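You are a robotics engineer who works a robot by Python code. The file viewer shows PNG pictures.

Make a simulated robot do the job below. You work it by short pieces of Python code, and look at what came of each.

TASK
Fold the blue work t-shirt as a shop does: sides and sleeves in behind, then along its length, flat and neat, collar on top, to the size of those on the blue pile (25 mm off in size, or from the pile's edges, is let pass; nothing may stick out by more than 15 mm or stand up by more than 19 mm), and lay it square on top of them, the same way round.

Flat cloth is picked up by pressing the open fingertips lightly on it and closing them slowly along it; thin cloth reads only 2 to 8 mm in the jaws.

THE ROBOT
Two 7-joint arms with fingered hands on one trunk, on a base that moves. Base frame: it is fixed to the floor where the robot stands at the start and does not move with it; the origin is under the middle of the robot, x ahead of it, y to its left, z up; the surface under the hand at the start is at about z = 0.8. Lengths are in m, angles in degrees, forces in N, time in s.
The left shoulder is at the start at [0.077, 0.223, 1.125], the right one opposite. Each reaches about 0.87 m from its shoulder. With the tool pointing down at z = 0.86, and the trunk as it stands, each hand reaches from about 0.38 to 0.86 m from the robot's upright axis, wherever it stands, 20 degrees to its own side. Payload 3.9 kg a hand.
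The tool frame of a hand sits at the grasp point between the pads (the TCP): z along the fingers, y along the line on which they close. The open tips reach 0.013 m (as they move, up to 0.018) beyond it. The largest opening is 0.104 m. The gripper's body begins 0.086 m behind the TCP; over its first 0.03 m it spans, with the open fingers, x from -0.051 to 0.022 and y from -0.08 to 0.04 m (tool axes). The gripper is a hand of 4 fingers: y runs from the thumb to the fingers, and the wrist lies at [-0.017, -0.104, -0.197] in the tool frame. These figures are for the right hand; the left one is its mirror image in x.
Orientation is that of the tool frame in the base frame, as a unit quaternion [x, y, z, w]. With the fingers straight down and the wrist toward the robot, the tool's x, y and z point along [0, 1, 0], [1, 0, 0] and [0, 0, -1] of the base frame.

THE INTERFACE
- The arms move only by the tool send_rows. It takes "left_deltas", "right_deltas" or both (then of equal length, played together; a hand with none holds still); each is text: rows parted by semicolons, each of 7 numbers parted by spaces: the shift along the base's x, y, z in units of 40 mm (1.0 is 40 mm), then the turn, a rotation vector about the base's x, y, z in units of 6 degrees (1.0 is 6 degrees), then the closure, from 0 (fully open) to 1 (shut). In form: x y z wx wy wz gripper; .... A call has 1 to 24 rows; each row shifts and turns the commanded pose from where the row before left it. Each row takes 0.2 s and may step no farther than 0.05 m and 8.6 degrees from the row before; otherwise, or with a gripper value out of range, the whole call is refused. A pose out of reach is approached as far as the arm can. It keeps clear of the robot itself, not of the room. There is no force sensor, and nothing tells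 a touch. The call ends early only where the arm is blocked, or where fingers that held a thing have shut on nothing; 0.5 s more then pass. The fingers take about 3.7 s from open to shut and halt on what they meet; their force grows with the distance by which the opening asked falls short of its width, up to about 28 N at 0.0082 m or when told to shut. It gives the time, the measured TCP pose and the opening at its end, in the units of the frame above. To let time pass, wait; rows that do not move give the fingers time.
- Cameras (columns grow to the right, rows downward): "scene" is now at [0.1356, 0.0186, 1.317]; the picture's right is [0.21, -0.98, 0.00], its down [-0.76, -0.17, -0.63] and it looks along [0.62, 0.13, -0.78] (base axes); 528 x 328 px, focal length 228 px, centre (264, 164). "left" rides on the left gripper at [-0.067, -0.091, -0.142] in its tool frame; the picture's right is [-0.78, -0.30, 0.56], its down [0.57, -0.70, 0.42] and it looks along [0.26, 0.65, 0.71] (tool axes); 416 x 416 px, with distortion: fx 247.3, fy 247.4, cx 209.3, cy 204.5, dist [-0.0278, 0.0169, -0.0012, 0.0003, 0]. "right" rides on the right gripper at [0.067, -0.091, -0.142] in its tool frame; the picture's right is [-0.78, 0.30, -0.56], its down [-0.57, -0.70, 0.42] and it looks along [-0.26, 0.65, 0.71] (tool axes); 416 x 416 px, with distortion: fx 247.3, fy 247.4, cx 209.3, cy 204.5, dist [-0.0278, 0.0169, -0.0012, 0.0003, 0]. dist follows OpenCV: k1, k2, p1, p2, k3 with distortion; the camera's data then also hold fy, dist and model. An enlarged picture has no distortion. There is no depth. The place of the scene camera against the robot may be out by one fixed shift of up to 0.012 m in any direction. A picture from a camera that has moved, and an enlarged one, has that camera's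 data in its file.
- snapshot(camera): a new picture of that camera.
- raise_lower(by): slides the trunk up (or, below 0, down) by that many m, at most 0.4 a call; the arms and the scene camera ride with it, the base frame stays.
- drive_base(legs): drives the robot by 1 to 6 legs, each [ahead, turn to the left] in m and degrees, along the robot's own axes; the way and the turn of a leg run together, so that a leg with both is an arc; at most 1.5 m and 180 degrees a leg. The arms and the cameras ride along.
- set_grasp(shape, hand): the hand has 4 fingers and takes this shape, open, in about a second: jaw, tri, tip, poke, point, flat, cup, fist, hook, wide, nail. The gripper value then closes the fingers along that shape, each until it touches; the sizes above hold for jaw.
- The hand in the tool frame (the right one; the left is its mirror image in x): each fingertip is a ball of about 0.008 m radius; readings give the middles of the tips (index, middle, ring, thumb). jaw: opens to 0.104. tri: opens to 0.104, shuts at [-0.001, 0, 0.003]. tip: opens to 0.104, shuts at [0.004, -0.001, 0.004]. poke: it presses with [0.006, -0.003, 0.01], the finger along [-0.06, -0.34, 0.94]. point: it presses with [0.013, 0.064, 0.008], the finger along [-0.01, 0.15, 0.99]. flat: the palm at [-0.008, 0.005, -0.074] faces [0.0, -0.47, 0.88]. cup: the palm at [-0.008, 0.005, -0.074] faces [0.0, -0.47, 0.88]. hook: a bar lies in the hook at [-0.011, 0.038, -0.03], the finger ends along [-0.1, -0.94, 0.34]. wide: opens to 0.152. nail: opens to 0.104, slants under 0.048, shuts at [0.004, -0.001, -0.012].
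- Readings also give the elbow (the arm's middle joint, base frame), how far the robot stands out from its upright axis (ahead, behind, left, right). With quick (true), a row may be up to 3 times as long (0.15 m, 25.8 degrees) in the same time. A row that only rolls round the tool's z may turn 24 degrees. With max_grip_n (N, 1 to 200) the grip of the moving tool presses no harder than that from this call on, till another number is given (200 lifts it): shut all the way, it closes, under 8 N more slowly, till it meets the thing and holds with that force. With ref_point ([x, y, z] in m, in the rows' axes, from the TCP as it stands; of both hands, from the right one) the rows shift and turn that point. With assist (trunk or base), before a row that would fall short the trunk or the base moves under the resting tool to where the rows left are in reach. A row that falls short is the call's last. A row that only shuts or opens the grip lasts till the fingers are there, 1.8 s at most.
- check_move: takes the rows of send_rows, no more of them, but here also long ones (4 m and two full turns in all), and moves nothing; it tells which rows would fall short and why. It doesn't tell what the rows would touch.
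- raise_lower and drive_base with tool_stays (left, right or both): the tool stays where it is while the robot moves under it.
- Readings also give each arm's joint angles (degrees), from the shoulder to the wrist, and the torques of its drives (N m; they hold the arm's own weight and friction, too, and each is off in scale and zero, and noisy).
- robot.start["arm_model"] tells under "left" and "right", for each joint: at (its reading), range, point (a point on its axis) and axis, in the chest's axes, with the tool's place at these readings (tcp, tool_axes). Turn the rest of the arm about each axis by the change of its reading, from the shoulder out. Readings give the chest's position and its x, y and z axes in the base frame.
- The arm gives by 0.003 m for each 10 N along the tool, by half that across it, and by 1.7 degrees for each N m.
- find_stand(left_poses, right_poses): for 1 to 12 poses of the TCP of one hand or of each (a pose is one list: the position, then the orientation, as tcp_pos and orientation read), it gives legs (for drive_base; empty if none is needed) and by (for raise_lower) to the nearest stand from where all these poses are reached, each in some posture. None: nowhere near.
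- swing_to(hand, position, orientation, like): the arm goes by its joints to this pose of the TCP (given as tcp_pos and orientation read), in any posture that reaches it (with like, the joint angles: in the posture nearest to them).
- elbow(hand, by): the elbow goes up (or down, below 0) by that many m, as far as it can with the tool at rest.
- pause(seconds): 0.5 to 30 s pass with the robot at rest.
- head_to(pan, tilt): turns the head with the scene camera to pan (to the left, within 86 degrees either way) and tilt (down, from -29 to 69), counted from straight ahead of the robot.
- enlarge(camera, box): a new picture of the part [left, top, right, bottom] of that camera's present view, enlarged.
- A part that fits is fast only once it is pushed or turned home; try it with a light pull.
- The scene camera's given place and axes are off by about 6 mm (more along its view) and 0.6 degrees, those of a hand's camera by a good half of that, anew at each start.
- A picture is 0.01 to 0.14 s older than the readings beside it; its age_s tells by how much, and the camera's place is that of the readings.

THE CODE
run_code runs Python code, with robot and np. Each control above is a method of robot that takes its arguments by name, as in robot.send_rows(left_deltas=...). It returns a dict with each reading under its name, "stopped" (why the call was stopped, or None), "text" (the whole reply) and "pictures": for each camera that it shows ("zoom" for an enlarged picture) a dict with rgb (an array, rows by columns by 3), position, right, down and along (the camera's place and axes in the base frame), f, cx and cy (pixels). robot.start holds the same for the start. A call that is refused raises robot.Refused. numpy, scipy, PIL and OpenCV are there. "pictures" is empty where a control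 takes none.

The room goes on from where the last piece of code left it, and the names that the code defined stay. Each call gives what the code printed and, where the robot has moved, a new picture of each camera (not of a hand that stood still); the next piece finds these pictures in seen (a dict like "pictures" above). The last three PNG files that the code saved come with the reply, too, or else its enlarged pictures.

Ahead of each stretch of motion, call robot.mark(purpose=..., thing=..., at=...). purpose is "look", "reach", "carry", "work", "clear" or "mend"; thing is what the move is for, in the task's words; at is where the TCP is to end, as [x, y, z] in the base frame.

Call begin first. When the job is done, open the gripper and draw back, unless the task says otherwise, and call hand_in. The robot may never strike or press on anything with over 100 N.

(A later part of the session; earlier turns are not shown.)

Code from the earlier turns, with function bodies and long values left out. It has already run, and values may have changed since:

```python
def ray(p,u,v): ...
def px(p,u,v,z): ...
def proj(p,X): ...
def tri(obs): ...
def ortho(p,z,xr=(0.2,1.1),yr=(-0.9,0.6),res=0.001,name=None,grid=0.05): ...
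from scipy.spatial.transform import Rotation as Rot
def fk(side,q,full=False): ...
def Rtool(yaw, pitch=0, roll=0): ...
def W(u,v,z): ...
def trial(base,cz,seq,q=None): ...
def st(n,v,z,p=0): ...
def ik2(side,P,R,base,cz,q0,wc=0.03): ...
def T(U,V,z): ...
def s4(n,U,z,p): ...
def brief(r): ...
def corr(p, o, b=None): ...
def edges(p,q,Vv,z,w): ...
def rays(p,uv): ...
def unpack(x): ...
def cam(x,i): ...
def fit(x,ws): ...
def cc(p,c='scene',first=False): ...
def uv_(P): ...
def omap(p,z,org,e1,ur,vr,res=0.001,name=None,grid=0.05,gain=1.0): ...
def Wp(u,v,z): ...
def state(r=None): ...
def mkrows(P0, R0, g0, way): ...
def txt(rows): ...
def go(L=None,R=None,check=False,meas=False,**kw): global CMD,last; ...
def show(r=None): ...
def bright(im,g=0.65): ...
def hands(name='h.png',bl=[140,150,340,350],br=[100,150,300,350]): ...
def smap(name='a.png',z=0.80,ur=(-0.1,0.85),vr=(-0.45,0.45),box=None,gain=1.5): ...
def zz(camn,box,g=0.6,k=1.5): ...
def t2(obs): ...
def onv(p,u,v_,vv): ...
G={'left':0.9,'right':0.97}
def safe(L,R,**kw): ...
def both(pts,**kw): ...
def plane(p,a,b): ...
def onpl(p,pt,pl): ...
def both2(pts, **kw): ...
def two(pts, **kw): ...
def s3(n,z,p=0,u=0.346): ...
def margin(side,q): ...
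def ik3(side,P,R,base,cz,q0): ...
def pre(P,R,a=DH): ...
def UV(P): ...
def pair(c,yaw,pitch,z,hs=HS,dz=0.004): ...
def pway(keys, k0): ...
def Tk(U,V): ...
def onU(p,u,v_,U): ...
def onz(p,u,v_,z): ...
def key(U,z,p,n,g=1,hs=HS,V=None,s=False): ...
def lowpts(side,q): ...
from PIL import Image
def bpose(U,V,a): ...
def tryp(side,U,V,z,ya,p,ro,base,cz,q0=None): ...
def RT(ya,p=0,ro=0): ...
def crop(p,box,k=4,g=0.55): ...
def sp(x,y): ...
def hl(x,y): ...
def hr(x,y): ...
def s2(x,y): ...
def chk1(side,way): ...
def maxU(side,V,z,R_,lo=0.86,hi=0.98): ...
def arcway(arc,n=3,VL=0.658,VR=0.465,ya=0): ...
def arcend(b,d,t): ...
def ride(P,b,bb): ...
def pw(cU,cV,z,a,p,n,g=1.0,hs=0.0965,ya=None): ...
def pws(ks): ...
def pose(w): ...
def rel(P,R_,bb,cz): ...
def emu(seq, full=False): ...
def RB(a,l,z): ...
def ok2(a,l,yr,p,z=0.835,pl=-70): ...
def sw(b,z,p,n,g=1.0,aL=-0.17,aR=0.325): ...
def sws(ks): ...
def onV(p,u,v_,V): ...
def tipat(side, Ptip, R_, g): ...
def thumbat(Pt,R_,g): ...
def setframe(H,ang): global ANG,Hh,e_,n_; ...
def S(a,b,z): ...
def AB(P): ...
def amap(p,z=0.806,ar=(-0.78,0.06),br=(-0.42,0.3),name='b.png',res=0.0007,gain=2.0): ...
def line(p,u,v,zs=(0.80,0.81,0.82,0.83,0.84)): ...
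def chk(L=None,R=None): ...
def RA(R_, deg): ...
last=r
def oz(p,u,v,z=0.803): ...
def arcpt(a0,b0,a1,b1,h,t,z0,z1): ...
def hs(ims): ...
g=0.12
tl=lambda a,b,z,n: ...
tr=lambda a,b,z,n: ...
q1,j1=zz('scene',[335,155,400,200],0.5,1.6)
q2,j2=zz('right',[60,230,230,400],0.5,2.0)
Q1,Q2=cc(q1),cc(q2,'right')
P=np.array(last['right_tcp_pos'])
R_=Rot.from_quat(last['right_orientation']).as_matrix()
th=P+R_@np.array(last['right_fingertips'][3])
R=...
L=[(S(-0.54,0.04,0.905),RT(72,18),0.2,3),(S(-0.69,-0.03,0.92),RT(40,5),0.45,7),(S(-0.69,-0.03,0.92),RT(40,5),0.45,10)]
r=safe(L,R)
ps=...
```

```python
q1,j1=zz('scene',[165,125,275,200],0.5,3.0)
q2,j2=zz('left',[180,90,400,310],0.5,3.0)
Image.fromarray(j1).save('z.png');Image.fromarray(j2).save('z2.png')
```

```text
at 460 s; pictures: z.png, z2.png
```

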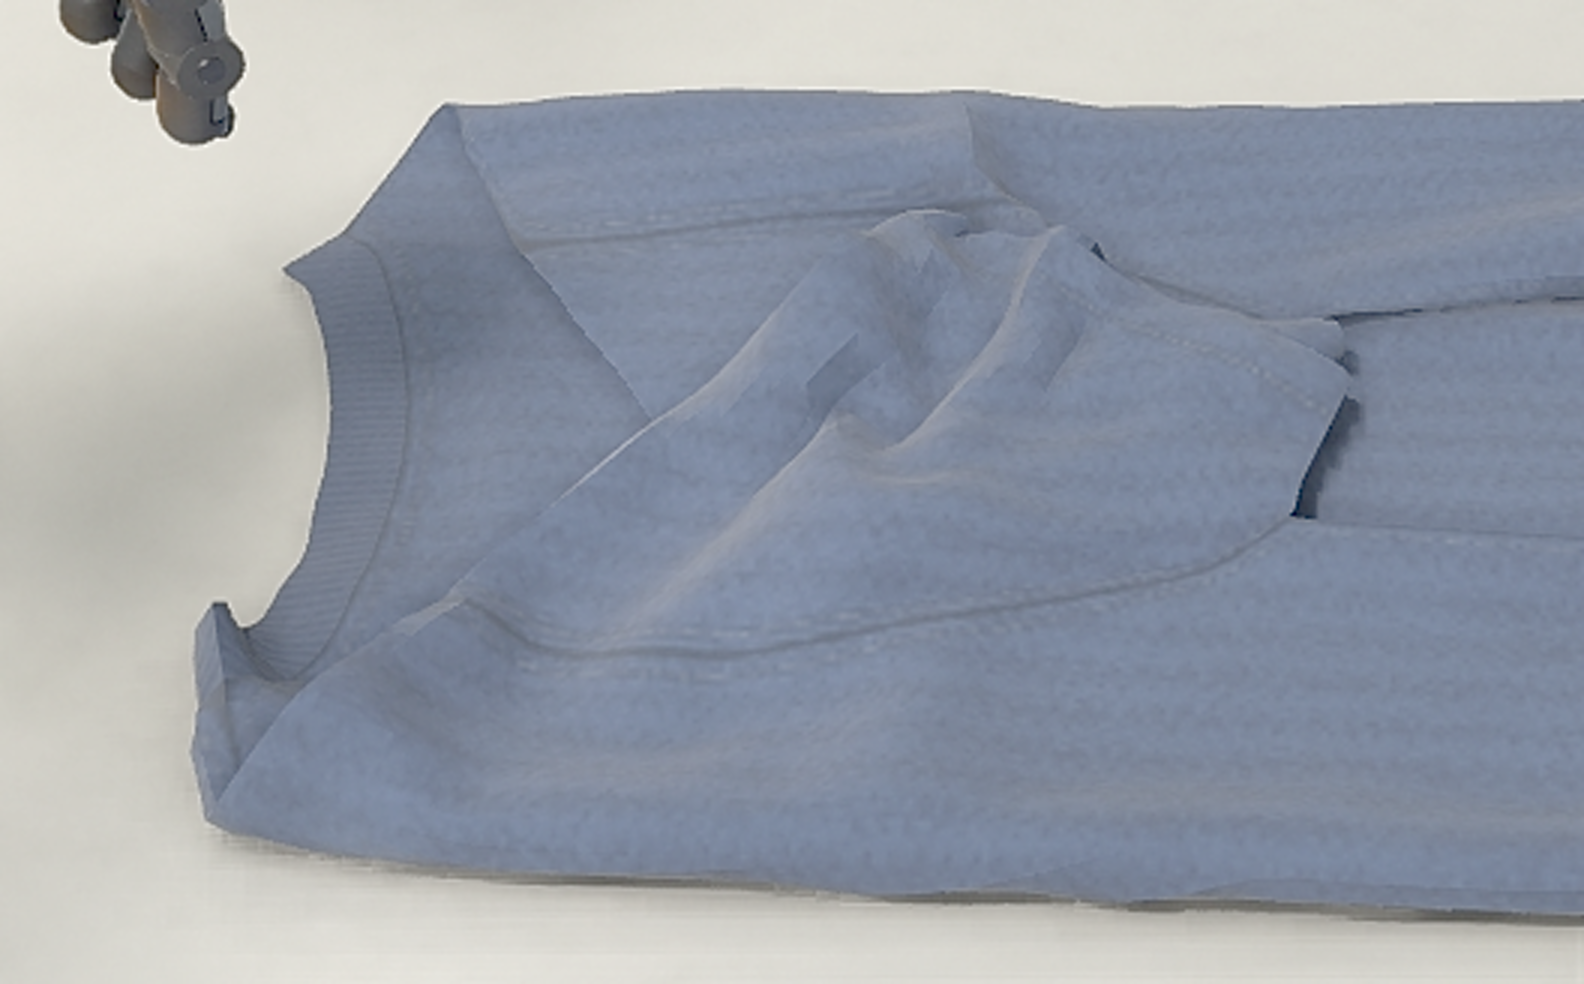

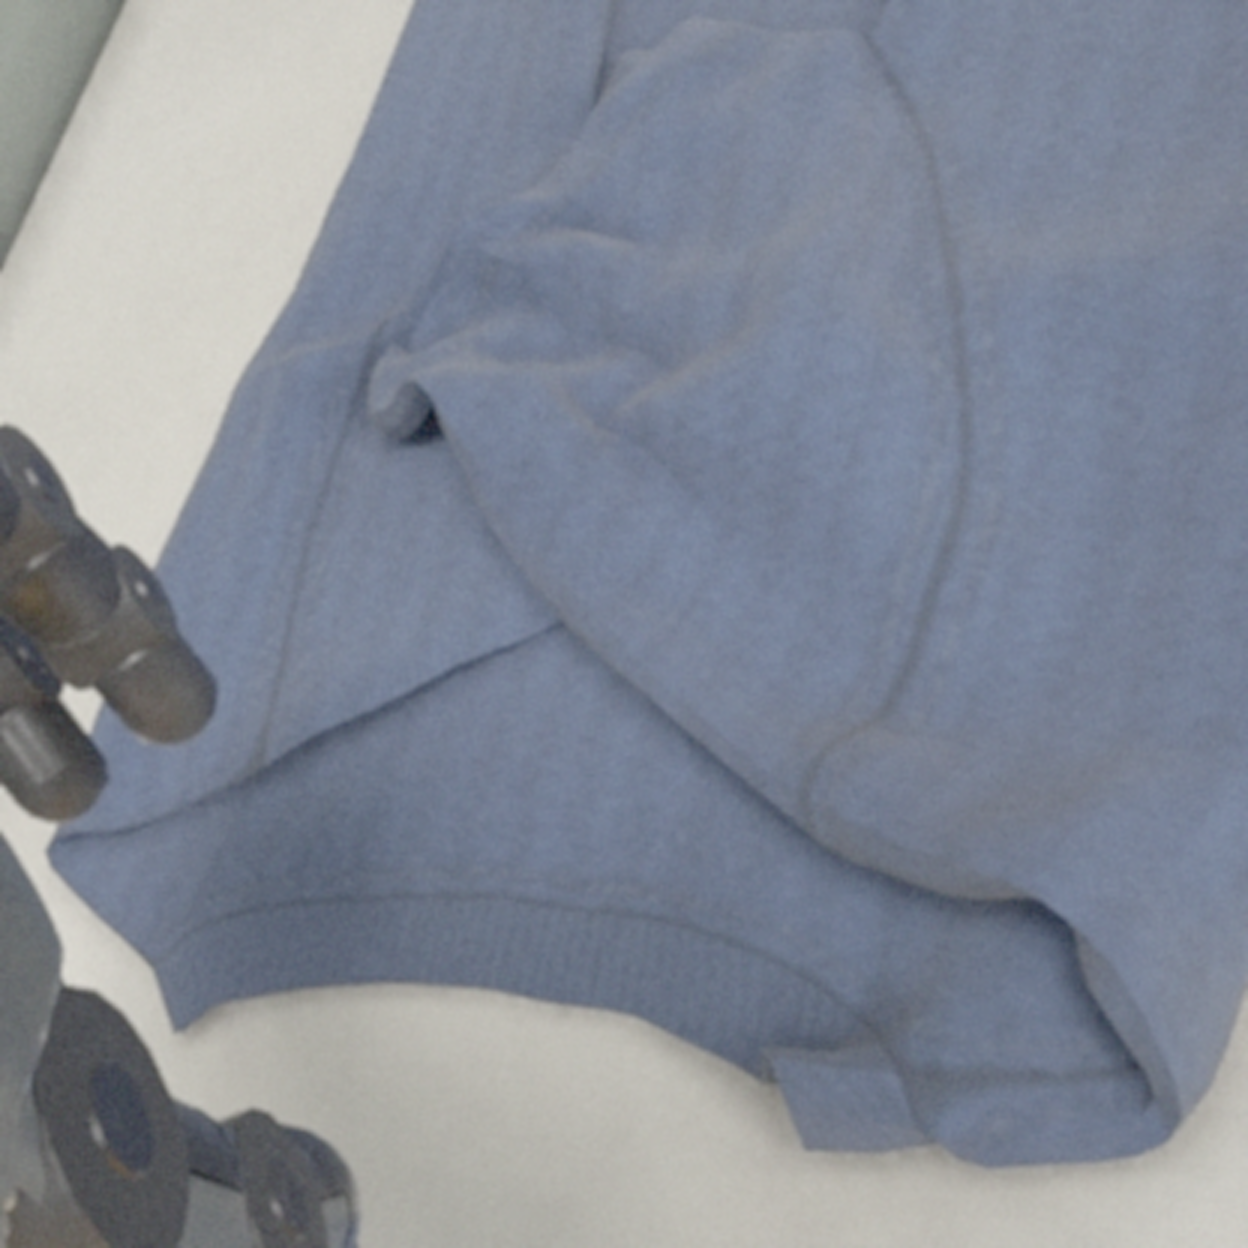

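```python
Q1,Q2=cc(q1),cc(q2,'left')
for nm,(s,l) in dict(farneck=((283,270),(178,1030)),farsh=((445,103),(48,852)),seamfar=((525,252),(258,770)),cross=((650,418),(563,622)),nearneck=((222,603),(765,1048)),nearneck2=((210,607),(806,1147)),nearsh=((215,815),(1175,1115)),shtip=((460,597),(830,850)),armpit=((1292,516),(866,35)),under=((1352,372),(690,18)),cufftip=((868,232),(412,383)),ridge=((835,420),(620,412)),ridge2=((1055,228),(510,235)),farwr=((965,105),(265,360))).items():
    X,e=tri([(Q1,s[0]/3,s[1]/3),(Q2,l[0]/3,l[1]/3)]);print(nm,AB(X[None]),e)
```

```text
farneck [[-0.695   0.0667  0.8044]] [array([-0. ,  0.1]), array([-0.1, -0. ])]
farsh [[-0.6634  0.1284  0.8102]] [array([-0.1,  1.6]), array([-1.5, -0.8])]
seamfar [[-0.6297  0.0726  0.8069]] [array([-0. ,  0.2]), array([-0.2, -0.1])]
cross [[-0.5834  0.0054  0.8104]] [array([-0.7,  2.3]), array([-2.3, -1.6])]
nearneck [[-0.669  -0.0663  0.8235]] [array([ 0.9, -1.3]), array([1.7, 1.8])]
nearneck2 [[-0.6773 -0.0685  0.8168]] [array([-4.9,  5.5]), array([-7.7, -9.3])]
nearsh [[-0.66   -0.1182  0.8096]] [array([ 1.2, -1.2]), array([2.2, 2.3])]
shtip [[-0.6223 -0.0561  0.8059]] [array([-4.3,  6.7]), array([-8.2, -7.7])]
armpit [[-0.4168 -0.0245  0.8134]] [array([ 0.1, -0.5]), array([0.4, 0.2])]
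under [[-0.4028  0.0209  0.8196]] [array([ 0.2, -1.1]), array([1. , 0.5])]
cufftip [[-0.5307  0.054   0.8322]] [array([-0.2,  1.6]), array([-1.5, -0.8])]
ridge [[-0.5336  0.0017  0.8183]] [array([ 0.2, -1. ]), array([0.9, 0.6])]
ridge2 [[-0.4817  0.0478  0.8337]] [array([-1.2,  7.9]), array([-7. , -4.2])]
farwr [[-0.5124  0.1149  0.8248]] [array([-0. ,  0.9]), array([-0.8, -0.4])]
at 460 s; pictures: none, as the robot has not moved
```

```python
am=robot.start['arm_model']
print([j['range'] for j in am['right']['joints']] if 'joints' in am['right'] else am['right'])
print(last['stands out'],last['trunk travel left (down, up)'],UV(np.array([[0,0,0],[0.1453,0.0151,0]])))
```

```text
{'at': [75.16, 66.86, -39.3, 114.92, -107.91, 96.35, -121.14], 'range': [[-66.0, 170.0], [-23.0, 147.0], [-147.0, 147.0], [2.0, 144.0], [-164.0, 164.0], [-115.0, 115.0], [-172.0, 172.0]], 'point': [[0.0698, -0.1536, 0.0001], [0.0897, -0.2186, 0.0147], [0.1439, -0.286, 0.0205], [0.2904, -0.4262, 0.0482], [0.3526, -0.3472, 0.0999], [0.3894, -0.1184, 0.1614], [0.4228, -0.1182, 0.1177]], 'axis': [[-0.0001, -0.9554, 0.2955], [-0.256, -0.2856, -0.9235], [0.6256, -0.7773, 0.067], [-0.4081, -0.2529, 0.8772], [0.3393, 0.85, 0.4029], [-0.681, 0.5175, -0.5182], [0.6075, 0.004, -0.7943]], 'slides': [False, False, False, False, False, False, False], 'tcp': [0.4952, -0.1007, -0.0343], 'tool_axes': [[-0.002, 1.0, 0.0034], [1.0, 0.002, 0.0071], [0.0071, 0.0034, -1.0]]}
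[0.73, 0.24, 0.54, 0.54] [-0.616, 0.324] [[0.     0.     0.    ]
 [0.028  0.1434 0.    ]]
at 460 s; pictures: none, as the robot has not moved
```

```python
def RB(R_,deg):
    # lean the hand's top toward -a by deg
    ax=S(0,1,0)-S(0,0,0);return Rot.from_rotvec(-np.radians(deg)*ax).as_matrix()@R_
print(RB(RT(0),30)@np.array([0,0,-1.]),S(1,0,0)-S(0,0,0))
import itertools
def okik(side,P,R_,b,cz=1.13):
    best=None
    for q0 in ([20,60,-40,100,40,-60,20],[60,80,-80,100,130,-50,-80] if side=='right' else [40,50,-55,90,40,-55,45]):
        q,e1,e2=ik2(side,P,R_,b,cz,np.array(q0,float))
        if best is None or e1<best[0]: best=(round(e1),round(e2),np.round(q).astype(int).tolist())
    return best
for (U_,V_,h) in [(0.034,0.207,85),(0.034,0.207,70),(0.1,0.2,75),(0.1,0.2,60)]:
    b=bpose(U_,V_,h);print(U_,V_,h)
    print('  A start Lnear',okik('left',S(-0.05,-0.088,0.812),RT(-5),b),'Rfar',okik('right',S(-0.05,0.098,0.816),RT(175),b))
    print('  B start Lfar',okik('left',S(-0.05,0.098,0.812),RT(-5),b),'Rnear',okik('right',S(-0.05,-0.088,0.816),RT(175),b))
for (U_,V_,h) in [(0.034,0.207,85),(0.034,0.207,100),(0.034,0.207,110),(0.1,0.2,100)]:
    b=bpose(U_,V_,h);print(U_,V_,h)
    print('  A end Lnear',okik('left',S(-0.55,-0.096,0.84),RB(RT(-5),35),b),'Rfar',okik('right',S(-0.55,0.09,0.84),RB(RT(175),30),b))
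    print('  B end Lfar',okik('left',S(-0.55,0.09,0.84),RB(RT(-5),30),b),'Rnear',okik('right',S(-0.55,-0.096,0.84),RB(RT(175),30),b))
```

```text
[-0.1022  0.4894  0.866 ] [ 0.2045 -0.9789  0.    ]
0.034 0.207 85
  A start Lnear (1, 0, [88, -21, -74, 28, 101, -48, -35]) Rfar (14, 4, [68, 36, -34, 21, 91, -88, -99])
  B start Lfar (78, 18, [84, -17, -64, 21, 91, -37, -45]) Rnear (0, 0, [23, 71, -23, 95, 109, -80, -74])
0.034 0.207 70
  A start Lnear (0, 0, [68, 10, -66, 69, 71, -52, -9]) Rfar (36, 11, [75, 20, -41, 21, 91, -80, -97])
  B start Lfar (41, 11, [81, -3, -58, 21, 91, -45, -47]) Rnear (0, 0, [50, 52, -45, 81, 105, -82, -75])
0.1 0.2 75
  A start Lnear (0, 0, [64, 15, -65, 79, 70, -55, -11]) Rfar (21, 7, [74, 20, -40, 21, 91, -82, -93])
  B start Lfar (32, 9, [81, -3, -55, 21, 91, -50, -52]) Rnear (0, 0, [43, 56, -41, 94, 103, -77, -65])
0.1 0.2 60
  A start Lnear (0, 0, [51, 35, -56, 97, 62, -58, -2]) Rfar (48, 15, [79, 5, -45, 21, 91, -73, -92])
  B start Lfar (1, 0, [76, 12, -49, 21, 91, -60, -54]) Rnear (0, 0, [60, 34, -52, 76, 101, -81, -71])
0.034 0.207 85
  A end Lnear (0, 0, [15, 42, -7, 99, 113, -80, -71]) Rfar (38, 12, [90, -10, -76, 21, 91, -66, -44])
  B end Lfar (5, 2, [65, 24, -5, 21, 90, -93, -95]) Rnear (0, 0, [84, 8, -78, 72, 85, -77, -10])
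0.034 0.207 100
  A end Lnear (0, 0, [34, 31, -24, 84, 111, -82, -73]) Rfar (10, 3, [86, 4, -73, 21, 91, -75, -44])
  B end Lfar (29, 9, [71, 9, -12, 21, 91, -83, -94]) Rnear (0, 0, [77, 32, -77, 93, 82, -77, 1])
0.034 0.207 110
  A end Lnear (0, 0, [46, 20, -32, 71, 111, -84, -77]) Rfar (0, 0, [75, 27, -64, 47, 82, -81, -32])
  B end Lfar (47, 15, [74, -1, -17, 21, 91, -77, -94]) Rnear (0, 0, [71, 48, -74, 104, 81, -76, 6])
0.1 0.2 100
  A end Lnear (0, 0, [36, 35, -22, 77, 116, -88, -78]) Rfar (28, 9, [88, 0, -75, 21, 91, -69, -39])
  B end Lfar (35, 11, [70, 14, -11, 21, 90, -86, -96]) Rnear (0, 0, [80, 18, -76, 77, 83, -77, -2])
at 460 s; pictures: none, as the robot has not moved
```

```python
def foldseq(asg,db,da=0,lean=35):
    bl,br=(-0.088,0.098) if asg=='A' else (0.098,-0.088)
    out=[]
    for a_,z,le in [(-0.05,0.87,0),(-0.05,0.813,0),(-0.1,0.89,5),(-0.2,0.96,12),(-0.3,0.99,18),(-0.4,0.97,25),(-0.5,0.9,lean-4),(-0.55,0.84,lean)]:
        out.append(((S(a_+da,bl+db,z),RB(RT(-5),le)),(S(a_+da,br+db,z),RB(RT(175),le))))
    return out
for (U_,V_,h) in [(0.028,0.143,85),(0.034,0.207,85)]:
  for db in (-0.14,-0.2):
    for asg in 'AB':
        b=bpose(U_,V_,h);sq=foldseq(asg,db)
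        print((U_,V_,h),db,asg,[ (okik('left',*sq[i][0],b,1.14)[0],okik('right',*sq[i][1],b,1.14)[0]) for i in (1,4,7)])
```

```text
(0.028, 0.143, 85) -0.14 A [(0, 0), (0, 0), (0, 18)]
(0.028, 0.143, 85) -0.14 B [(44, 0), (0, 0), (0, 0)]
(0.028, 0.143, 85) -0.2 A [(0, 0), (0, 0), (0, 0)]
(0.028, 0.143, 85) -0.2 B [(20, 0), (0, 0), (0, 0)]
(0.034, 0.207, 85) -0.14 A [(0, 0), (0, 0), (0, 0)]
(0.034, 0.207, 85) -0.14 B [(18, 0), (0, 0), (0, 0)]
(0.034, 0.207, 85) -0.2 A [(0, 0), (3, 0), (0, 0)]
(0.034, 0.207, 85) -0.2 B [(0, 0), (0, 12), (0, 0)]
at 460 s; pictures: none, as the robot has not moved
```

```python
b0=tuple(last['robot x, y, heading'])
for db,da in ((-0.2,0),(-0.17,0),(-0.2,-0.05)):
    sq=foldseq('A',db,da)
    pre=[((S(-0.6,-0.2,0.9),RT(30)),(S(-0.1,-0.2,0.9),RT(110))),((S(-0.3,-0.25,0.92),RT(10)),(S(-0.05,-0.1,0.9),RT(150)))]
    print(db,da,emu([(b0,1.164,l,r_) for l,r_ in pre+sq],full=True))
```

```text
-0.2 0 every row is in reach
-0.17 0 right hand would fall short: row 10 (row 10: the arm is stretched; short by 0.027 m and 1.0 degrees; no clear posture reaches the last pose from here; it does with the base 0.1 m ahead and 0.0 to the left; it does with the tool turned by [24.0, -13.0, 12.0] degrees about the base axes; with assist the robot looks for a place from which the rows are in reach)
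-0.2 -0.05 right hand would fall short: row 10 (row 10: the arm would meet the robot's body; short by 0.044 m and 2.0 degrees; no clear posture reaches the last pose from here; it does with the base 0.1 m ahead and 0.0 to the left and the trunk moved by -0.15; it does with the tool turned by [24.0, -13.0, 12.0] degrees about the base axes; with assist the robot looks for a place from which the rows are in reach)
at 460 s; pictures: scene
```

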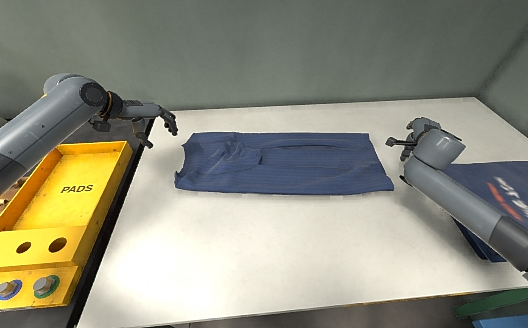

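```python
RL=RT(52);RR=RT(160)
L=[(S(-0.551,0.015,0.87),RL,0.55,13),(S(-0.551,0.015,0.84),RL,0.55,2),(S(-0.551,0.015,0.8125),RL,0.55,4)]
R=[(S(-0.115,-0.085,0.87),RR,0.45,13),(S(-0.115,-0.085,0.84),RR,0.45,2),(S(-0.115,-0.085,0.8165),RR,0.45,4)]
robot.mark(purpose='reach',thing='sleeve and hem half of the blue work t-shirt',at=list(map(float,L[-1][0])))
r=safe(L,R)
if r:
    L=[(S(-0.576,0.028,0.8125),RL,0.55,6)];R=[(S(-0.115,-0.085,0.8165),RR,0.45,6)]
    robot.mark(purpose='work',thing='blue work t-shirt, smoothing the sleeves',at=list(map(float,L[-1][0])))
    r=safe(L,R)
    p2,i2=zz('scene',[160,110,410,220],0.5,3.0);Image.fromarray(i2).save('z.png')
    q2,j2=zz('left',[150,130,400,380],0.5,2.2);Image.fromarray(j2).save('z2.png')
```

```text
left uv [0.2307 0.1326] z 0.815 err [-2.9 -1.   2.5] [-0.2 -0.1 -0.1] w 0.0468 q [40.5, 42.1, -44.0, 86.7, 52.9, -54.1, 8.0] tq [15.66, 5.77, 8.1, 5.27, -0.82, 0.7, 0.06]
   tips [[-0.0097, 0.0319, 0.0041], [0.0108, 0.0305, 0.0046], [0.0318, 0.0322, 0.0003], [-0.0009, -0.0317, 0.0031]] tip z [0.811  0.8105 0.8147 0.8118]
right uv [ 0.6359 -0.053 ] z 0.8193 err [-1.   0.6  2.8] [ 0.5 -0.2  0. ] w 0.0572 q [46.2, 71.4, -56.3, 90.6, 114.0, -55.3, -60.7] tq [13.46, 8.69, 9.45, -0.01, -0.49, 0.31, 0.09]
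   tips [[0.0097, 0.0357, 0.0036], [-0.0106, 0.0358, 0.0037], [-0.0329, 0.0379, -0.0003], [-0.0002, -0.0378, 0.0029]] tip z [0.816  0.8159 0.82   0.8161]
t 464.1 chest [0.1455, 0.0172, 1.1644] [0.1453, 0.0151, 12.1]
left uv [0.2085 0.1511] z 0.8142 err [-2.6 -0.5  1.7] [-0.2 -0.1 -0.1] w 0.0472 q [41.6, 42.8, -42.9, 82.7, 56.9, -53.2, 2.9] tq [16.26, 5.63, 7.77, 4.37, -0.86, 0.71, 0.02]
   tips [[-0.0099, 0.0314, 0.0043], [0.0108, 0.0305, 0.0046], [0.0318, 0.0322, 0.0003], [-0.0009, -0.0317, 0.0031]] tip z [0.81   0.8097 0.8139 0.811 ]
right uv [ 0.635  -0.0526] z 0.8191 err [-1.   1.5  2.6] [ 0.5 -0.2  0. ] w 0.0428 q [46.2, 71.3, -56.3, 90.6, 113.9, -55.2, -60.7] tq [13.21, 8.84, 9.09, -0.5, -0.61, 0.06, 0.05]
   tips [[0.0096, 0.0301, 0.0044], [-0.0108, 0.0297, 0.0034], [-0.0314, 0.0251, 0.0], [-0.0002, -0.0271, 0.0026]] tip z [0.8149 0.816  0.8194 0.8163]
t 466.5 chest [0.1456, 0.0174, 1.1643] [0.1453, 0.0151, 12.1]
at 467 s; pictures: scene, right, left, z.png, z2.png
```

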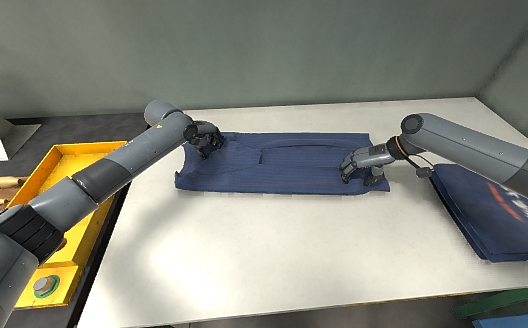

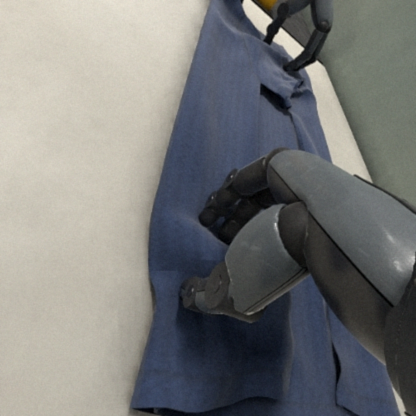

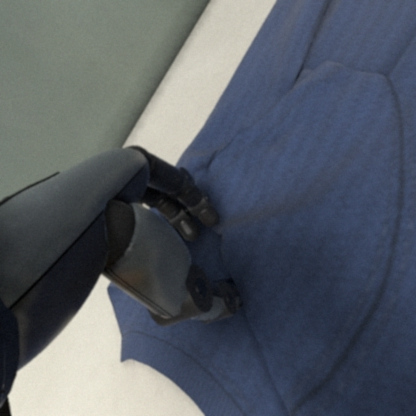

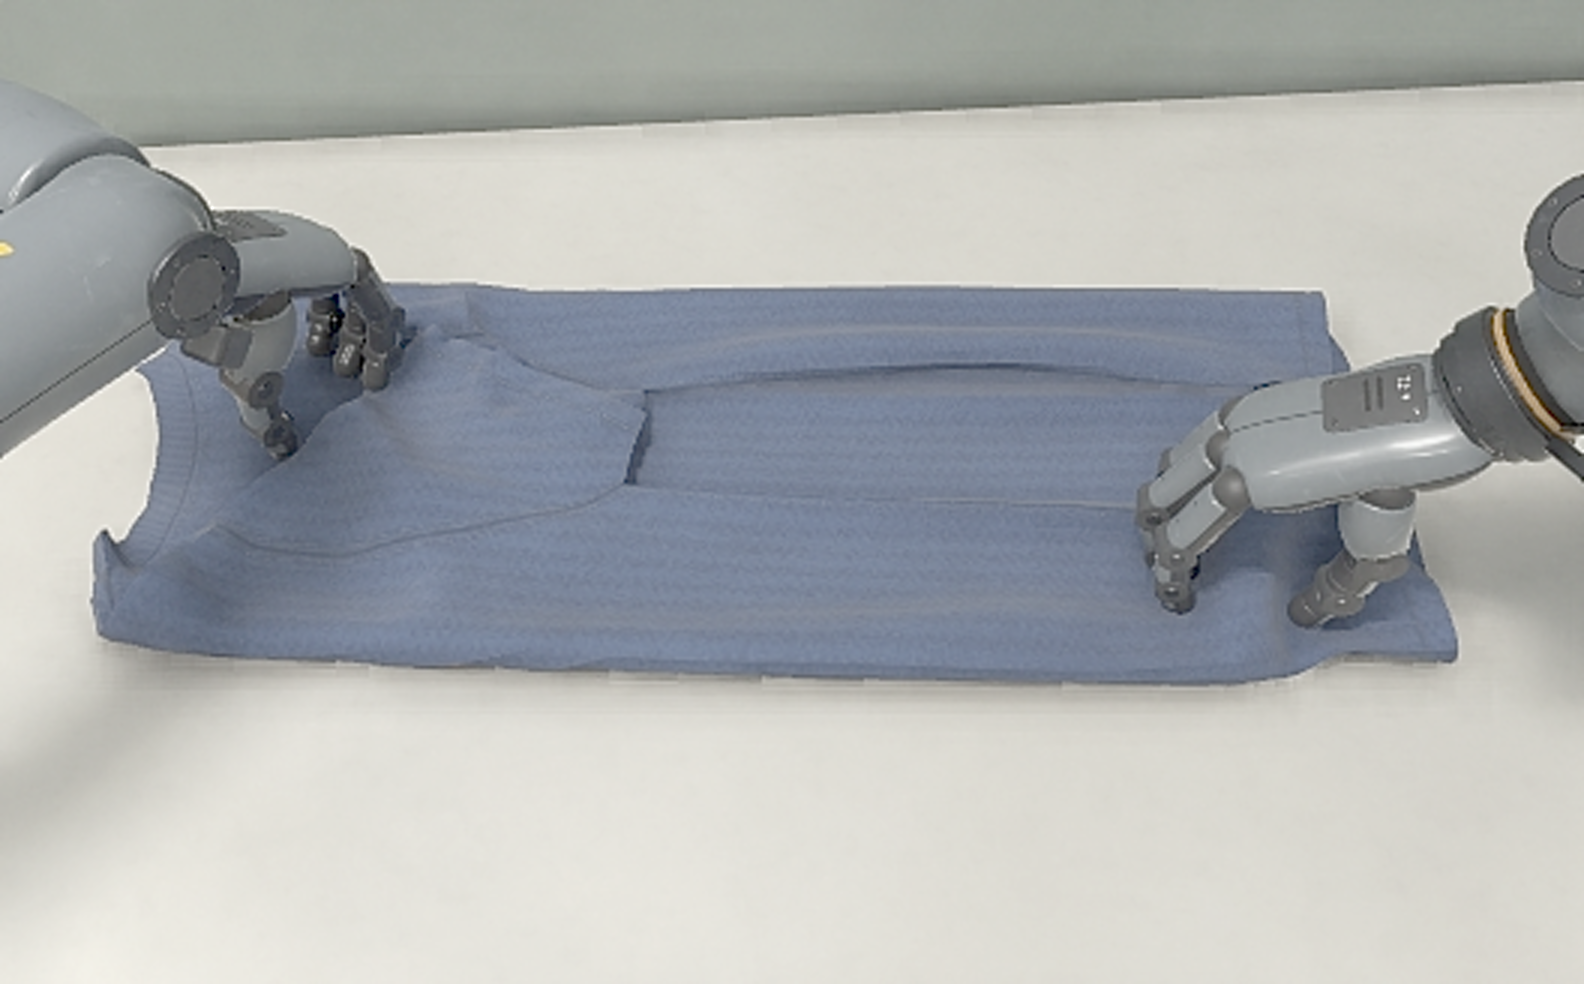

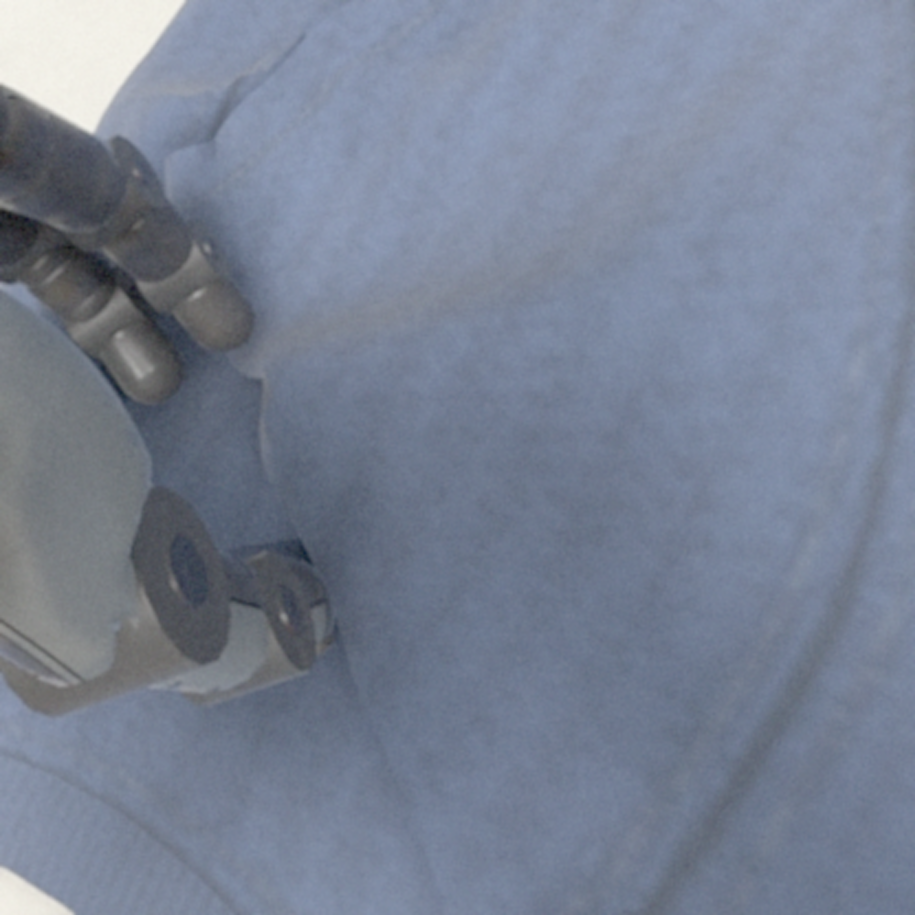

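```python
G['right']=0.585
RL=RT(5,-15);g=0.3
tl=lambda a,b,z,n:(tipat('left',S(a,b,z),RL,g),RL,g,n)
L=[(S(-0.58,0.026,0.845),RT(48,-2),0.5,2),(S(-0.62,-0.02,0.87),RT(30,-8),0.4,3),tl(-0.646,-0.083,0.85,4),tl(-0.646,-0.083,0.8115,4),tl(-0.68,-0.085,0.8105,4),tl(-0.712,-0.087,0.8105,3),tl(-0.715,-0.087,0.85,3)]
R=[(S(-0.114,-0.085,0.8165),RR,0.40,6),(S(-0.114,-0.085,0.8165),RR,0.36,17)]
robot.mark(purpose='work',thing='rolled shoulder edge of the blue work t-shirt',at=list(map(float,L[-2][0])))
r=safe(L,R)
if r:
    p2,i2=zz('scene',[160,110,410,220],0.5,3.0);Image.fromarray(i2).save('z.png')
    q2,j2=zz('left',[100,60,400,360],0.5,2.2);Image.fromarray(j2).save('z2.png')
```

```text
left uv [0.007  0.0584] z 0.8657 err [-1.6 -0.5  0.3] [-0.1  0.  -0.1] w 0.0752 q [36.0, 69.0, -33.9, 92.6, 94.4, -79.9, -57.4] tq [13.64, 9.92, 8.91, 2.76, -0.36, 0.22, 0.12]
   tips [[-0.0101, 0.0438, 0.0049], [0.011, 0.0448, 0.0038], [0.0319, 0.0431, 0.0012], [0.0007, -0.045, 0.0031]] tip z [0.8497 0.8505 0.8535 0.8743]
right uv [ 0.6373 -0.0536] z 0.8187 err [-1.2 -0.   2.2] [ 0.5 -0.2  0. ] w 0.0676 q [46.1, 71.5, -56.2, 90.6, 114.1, -55.3, -60.9] tq [13.65, 8.84, 9.55, 0.51, -0.44, 0.21, 0.1]
   tips [[0.0112, 0.0417, 0.0033], [-0.011, 0.0416, 0.0041], [-0.0332, 0.0418, 0.0003], [0.0003, -0.044, 0.0023]] tip z [0.8157 0.815  0.8189 0.816 ]
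t 471.7 chest [0.1461, 0.0169, 1.1638] [0.1453, 0.0151, 12.1]
at 472 s; pictures: scene, right, left, z.png, z2.png
```

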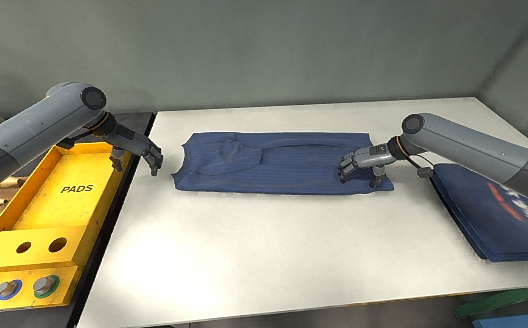

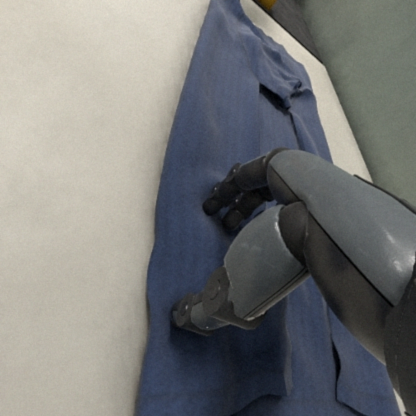

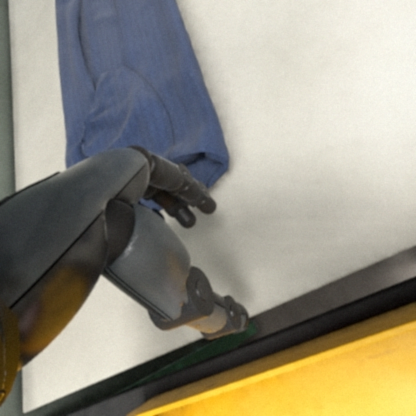

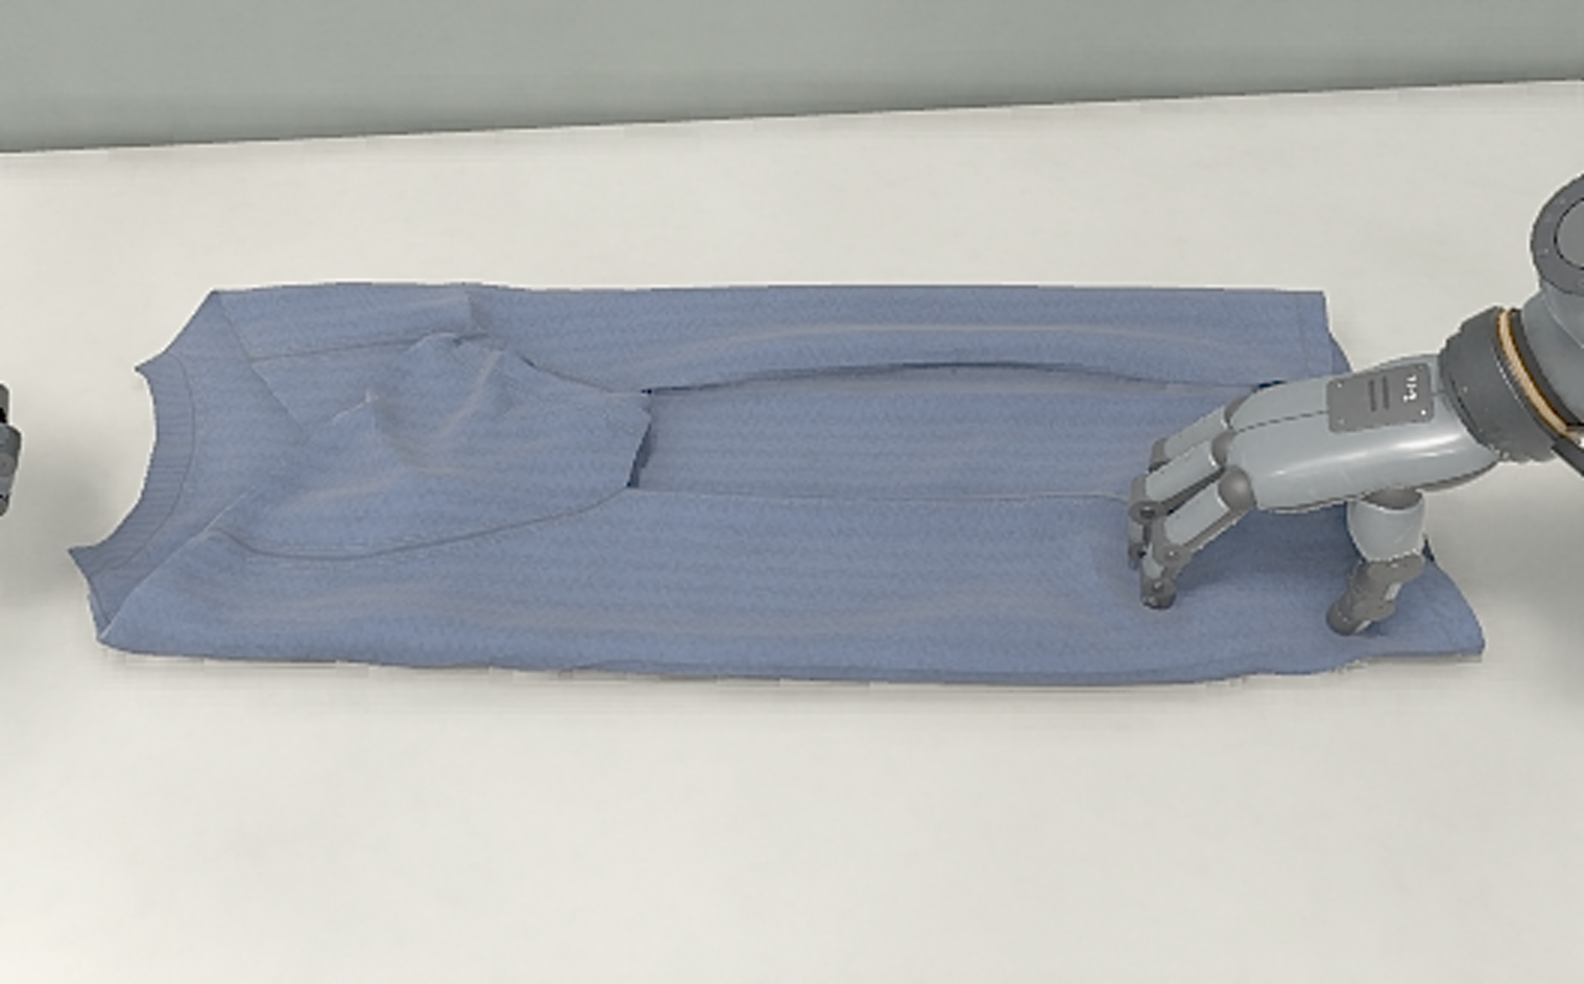

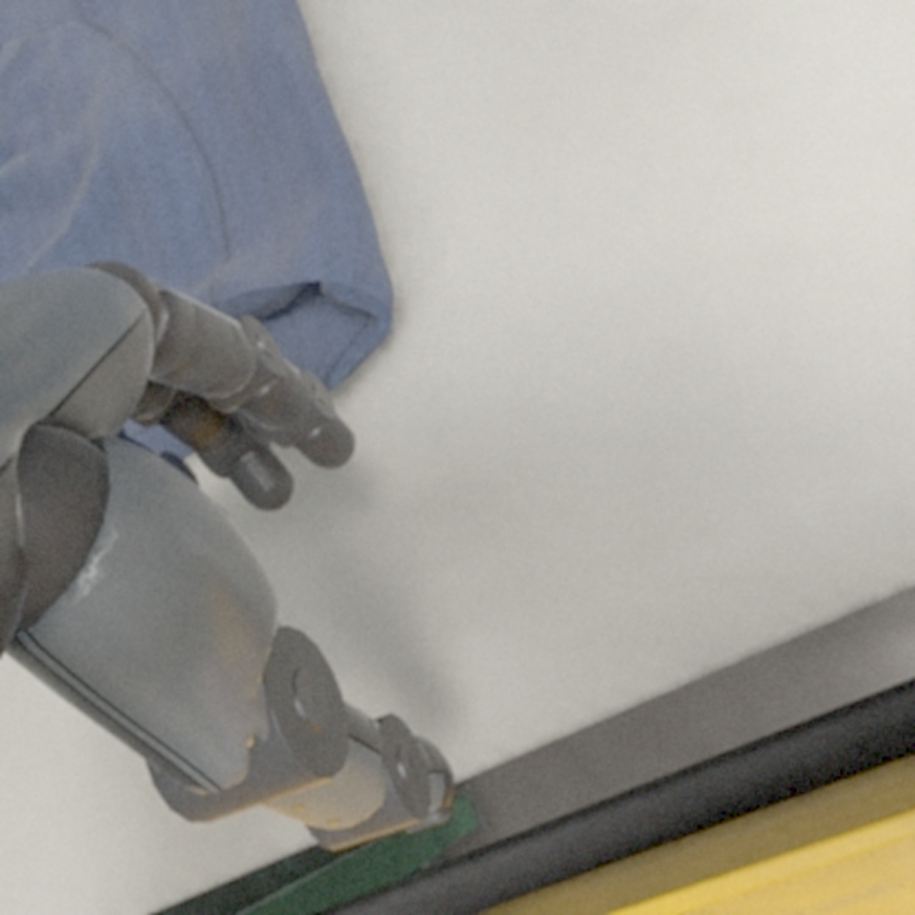

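```python
RL=RT(22)
L=[(S(-0.62,-0.09,0.875),RT(15,-5),0.33,4),(S(-0.555,-0.09,0.85),RL,0.33,3),(S(-0.555,-0.09,0.8115),RL,0.30,4)]
R=[(S(-0.114,-0.085,0.8165),RR,0.33,11)]
robot.mark(purpose='reach',thing='near flap of the blue work t-shirt',at=list(map(float,L[-1][0])))
r=safe(L,R)
if r:
    L=[(S(-0.559,-0.10,0.8115),RL,0.29,2),(S(-0.56,-0.195,0.8125),RL,0.27,8)]
    R=[(S(-0.113,-0.095,0.8165),RR,0.32,2),(S(-0.112,-0.19,0.8165),RR,0.30,8)]
    robot.mark(purpose='carry',thing='blue work t-shirt, drawn nearer on the table',at=list(map(float,S(-0.56,-0.295,0.814))))
    r=safe(L,R)
    ps,is_=zz('scene',[120,80,440,318],0.5,2.6);amap(ps,br=(-0.4,0.15))
```

```text
left uv [0.2055 0.0313] z 0.8135 err [-2.2 -1.2  2. ] [-0.2 -0.3 -0.4] w 0.0716 q [32.1, 54.8, -40.8, 104.0, 76.4, -56.4, -24.2] tq [12.16, 6.67, 8.0, 3.72, -0.48, 0.44, -0.02]
   tips [[-0.0114, 0.043, 0.0042], [0.011, 0.0448, 0.0038], [0.0319, 0.0431, 0.0012], [0.0007, -0.045, 0.0031]] tip z [0.8096 0.81   0.8127 0.8101]
right uv [ 0.6375 -0.0538] z 0.8189 err [-1.3 -0.2  2.4] [ 0.5 -0.2  0. ] w 0.07 q [46.1, 71.6, -56.2, 90.6, 114.1, -55.4, -60.9] tq [13.92, 8.09, 9.33, 0.0, -0.37, 0.09, 0.1]
   tips [[0.0115, 0.042, 0.0046], [-0.0109, 0.0429, 0.0037], [-0.0329, 0.0419, -0.0002], [-0.0005, -0.0434, 0.0028]] tip z [0.8146 0.8156 0.8196 0.8158]
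t 474.4 chest [0.1458, 0.0165, 1.1634] [0.1453, 0.0151, 12.1]
left uv [ 0.1797 -0.0694] z 0.8138 err [-1.  -1.5  1.3] [-0.3 -0.2 -0.2] w 0.0756 q [15.8, 67.2, -36.6, 126.4, 70.0, -51.0, -15.0] tq [9.49, 6.06, 7.24, 4.07, -0.43, 0.44, 0.02]
   tips [[-0.0115, 0.0447, 0.0032], [0.0107, 0.0462, 0.0036], [0.0326, 0.0454, 0.0006], [0.0001, -0.0481, 0.0017]] tip z [0.8109 0.8105 0.8135 0.8118]
right uv [ 0.6178 -0.1564] z 0.8185 err [-0.8 -0.1  2. ] [ 0.5 -0.1 -0.1] w 0.0728 q [35.7, 89.9, -55.6, 115.0, 117.0, -43.5, -58.7] tq [9.7, 8.99, 8.55, -0.6, -0.4, -0.24, 0.07]
   tips [[0.0107, 0.0441, 0.0035], [-0.0107, 0.0443, 0.0036], [-0.0327, 0.0432, 0.0004], [0.0003, -0.0453, 0.0033]] tip z [0.8153 0.8153 0.8185 0.8148]
t 477.0 chest [0.1461, 0.0168, 1.1634] [0.1453, 0.0151, 12.1]
at 477 s; pictures: scene, right, left, b.png
```

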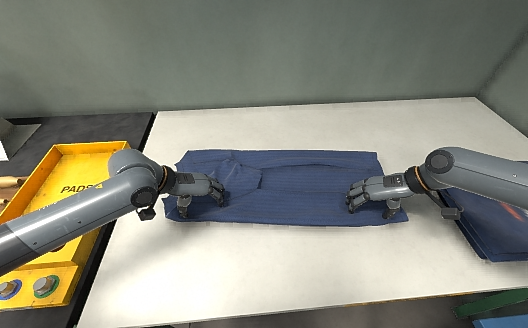

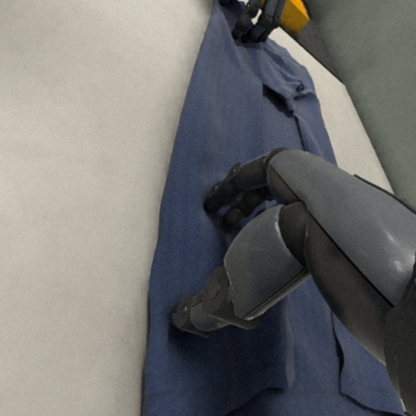

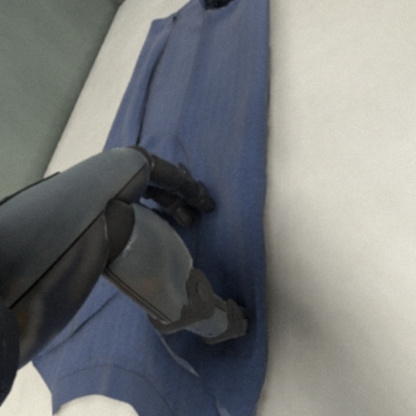

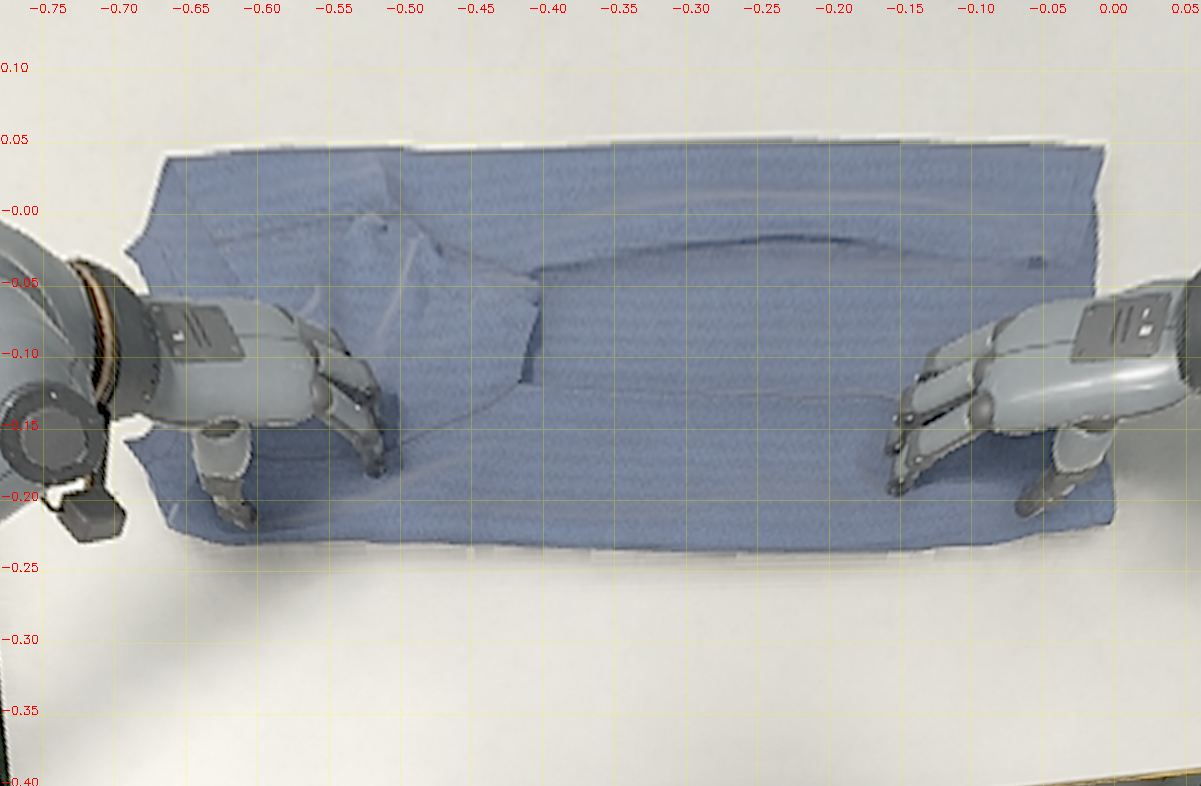

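```python
L=[(S(-0.56,-0.305,0.8135),RL,0.25,8),(S(-0.56,-0.305,0.87),RL,0.28,3)]
R=[(S(-0.112,-0.30,0.816),RR,0.28,8),(S(-0.11,-0.295,0.87),RR,0.3,3)]
r=safe(L,R)
if r:
    L=[(S(-0.45,-0.29,0.90),RT(17),0.33,3),(S(-0.15,-0.295,0.90),RT(3),0.4,7),(S(-0.05,-0.295,0.875),RT(-5),0.42,3)]
    R=[(S(-0.08,-0.22,0.89),RT(166),0.33,3),(S(-0.05,-0.107,0.885),RT(175),0.4,7),(S(-0.05,-0.107,0.875),RT(175),0.42,3)]
    robot.mark(purpose='reach',thing='hem corners of the blue work t-shirt',at=list(map(float,S(-0.05,-0.295,0.813))))
    r=safe(L,R)
    ps,is_=zz('scene',[120,80,440,318],0.5,2.6);amap(ps,br=(-0.42,0.05))
    a,b=hands('h.png',bl=[60,100,376,416],br=[40,100,356,416])
```

```text
left hand would fall short: row 10, 11 (row 10: the arm would meet the robot's body; short by 0.005 m and 0.0 degrees; another posture of the arm reaches the last pose; with assist the robot looks for a place from which the rows are in reach)
left fingertips at the last pose, as now bent (base frame): [[0.476, 0.21, 0.867], [0.494, 0.223, 0.867], [0.51, 0.238, 0.87], [0.426, 0.29, 0.869]]
right fingertips at the last pose, as now bent (base frame): [[0.55, -0.141, 0.866], [0.572, -0.142, 0.866], [0.594, -0.143, 0.87], [0.556, -0.23, 0.867]]
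at 477 s; pictures: scene
```

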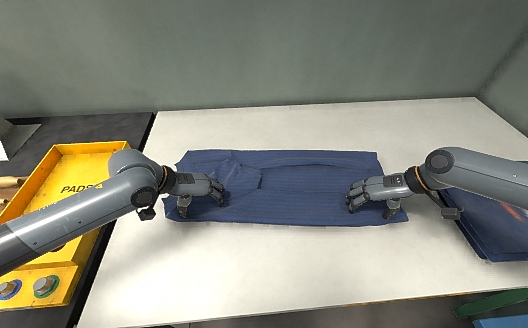

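```python
L=[(S(-0.56,-0.302,0.8135),RL,0.25,8),(S(-0.56,-0.298,0.835),RL,0.26,2),(S(-0.545,-0.265,0.875),RT(18),0.28,2)]
R=[(S(-0.112,-0.297,0.816),RR,0.28,8),(S(-0.112,-0.295,0.838),RR,0.29,2),(S(-0.105,-0.27,0.875),RR,0.3,2)]
r=safe(L,R)
if r:
    L=[(S(-0.43,-0.25,0.90),RT(12),0.33,3),(S(-0.15,-0.275,0.90),RT(0),0.4,7),(S(-0.05,-0.292,0.875),RT(-5),0.42,3)]
    R=[(S(-0.08,-0.2,0.89),RT(166),0.33,3),(S(-0.05,-0.104,0.885),RT(175),0.4,7),(S(-0.05,-0.104,0.875),RT(175),0.42,3)]
    robot.mark(purpose='reach',thing='hem corners of the blue work t-shirt',at=list(map(float,S(-0.05,-0.292,0.813))))
    r=safe(L,R)
    ps,is_=zz('scene',[120,80,440,318],0.5,2.6);amap(ps,br=(-0.42,0.05))
    a,b=hands('h.png',bl=[60,100,376,416],br=[40,100,356,416])
```

```text
left uv [ 0.1796 -0.141 ] z 0.875 err [-1.1 -1.2  0. ] [-0.1 -0.   0.2] w 0.0756 q [-4.6, 18.7, -7.8, 140.9, 48.5, -101.0, -31.2] tq [6.01, 1.06, 2.46, 7.41, -0.22, 0.73, 0.0]
   tips [[-0.0115, 0.0447, 0.0032], [0.0105, 0.0452, 0.0039], [0.0325, 0.0449, 0.0003], [0.0003, -0.0458, 0.0027]] tip z [0.8719 0.8712 0.8748 0.8722]
right uv [ 0.6081 -0.2366] z 0.8758 err [-1.3 -0.3  0.8] [0.3 0.1 0.1] w 0.0724 q [31.6, 112.0, -51.2, 132.4, 132.9, -38.6, -65.5] tq [7.42, 8.55, 8.51, -2.04, -0.3, 0.26, 0.11]
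   tips [[0.0107, 0.0441, 0.0035], [-0.0107, 0.0443, 0.0036], [-0.033, 0.0443, 0.0013], [-0.0001, -0.0461, 0.0025]] tip z [0.8726 0.8724 0.8747 0.873 ]
t 480.2 chest [0.1465, 0.0164, 1.1636] [0.1453, 0.0151, 12.1]
left uv [ 0.6582 -0.2697] z 0.8755 err [-1.1 -1.1  0.5] [-0.   0.1 -0.1] w 0.0608 q [69.7, -6.5, -72.4, 80.6, 59.6, -57.2, 7.3] tq [12.99, -1.95, 8.47, 3.88, -0.77, 0.71, -0.01]
   tips [[-0.0097, 0.0385, 0.0035], [0.0108, 0.0382, 0.0043], [0.0332, 0.0383, 0.0002], [0.0006, -0.0386, 0.0025]] tip z [0.872  0.8712 0.8752 0.873 ]
right uv [ 0.6963 -0.0853] z 0.8754 err [-1.  -0.3  0.4] [ 0.4 -0.1  0. ] w 0.0608 q [48.7, 76.4, -51.8, 84.2, 123.4, -74.5, -79.7] tq [15.03, 10.51, 10.77, -0.31, -0.21, 0.05, 0.1]
   tips [[0.0097, 0.0384, 0.0037], [-0.0111, 0.038, 0.0032], [-0.0337, 0.0375, 0.0014], [-0.0002, -0.0396, 0.0025]] tip z [0.8719 0.8724 0.8743 0.8727]
t 483.9 chest [0.1464, 0.0172, 1.1627] [0.1453, 0.0151, 12.1]
at 484 s; pictures: scene, right, left, b.png, h.png
```

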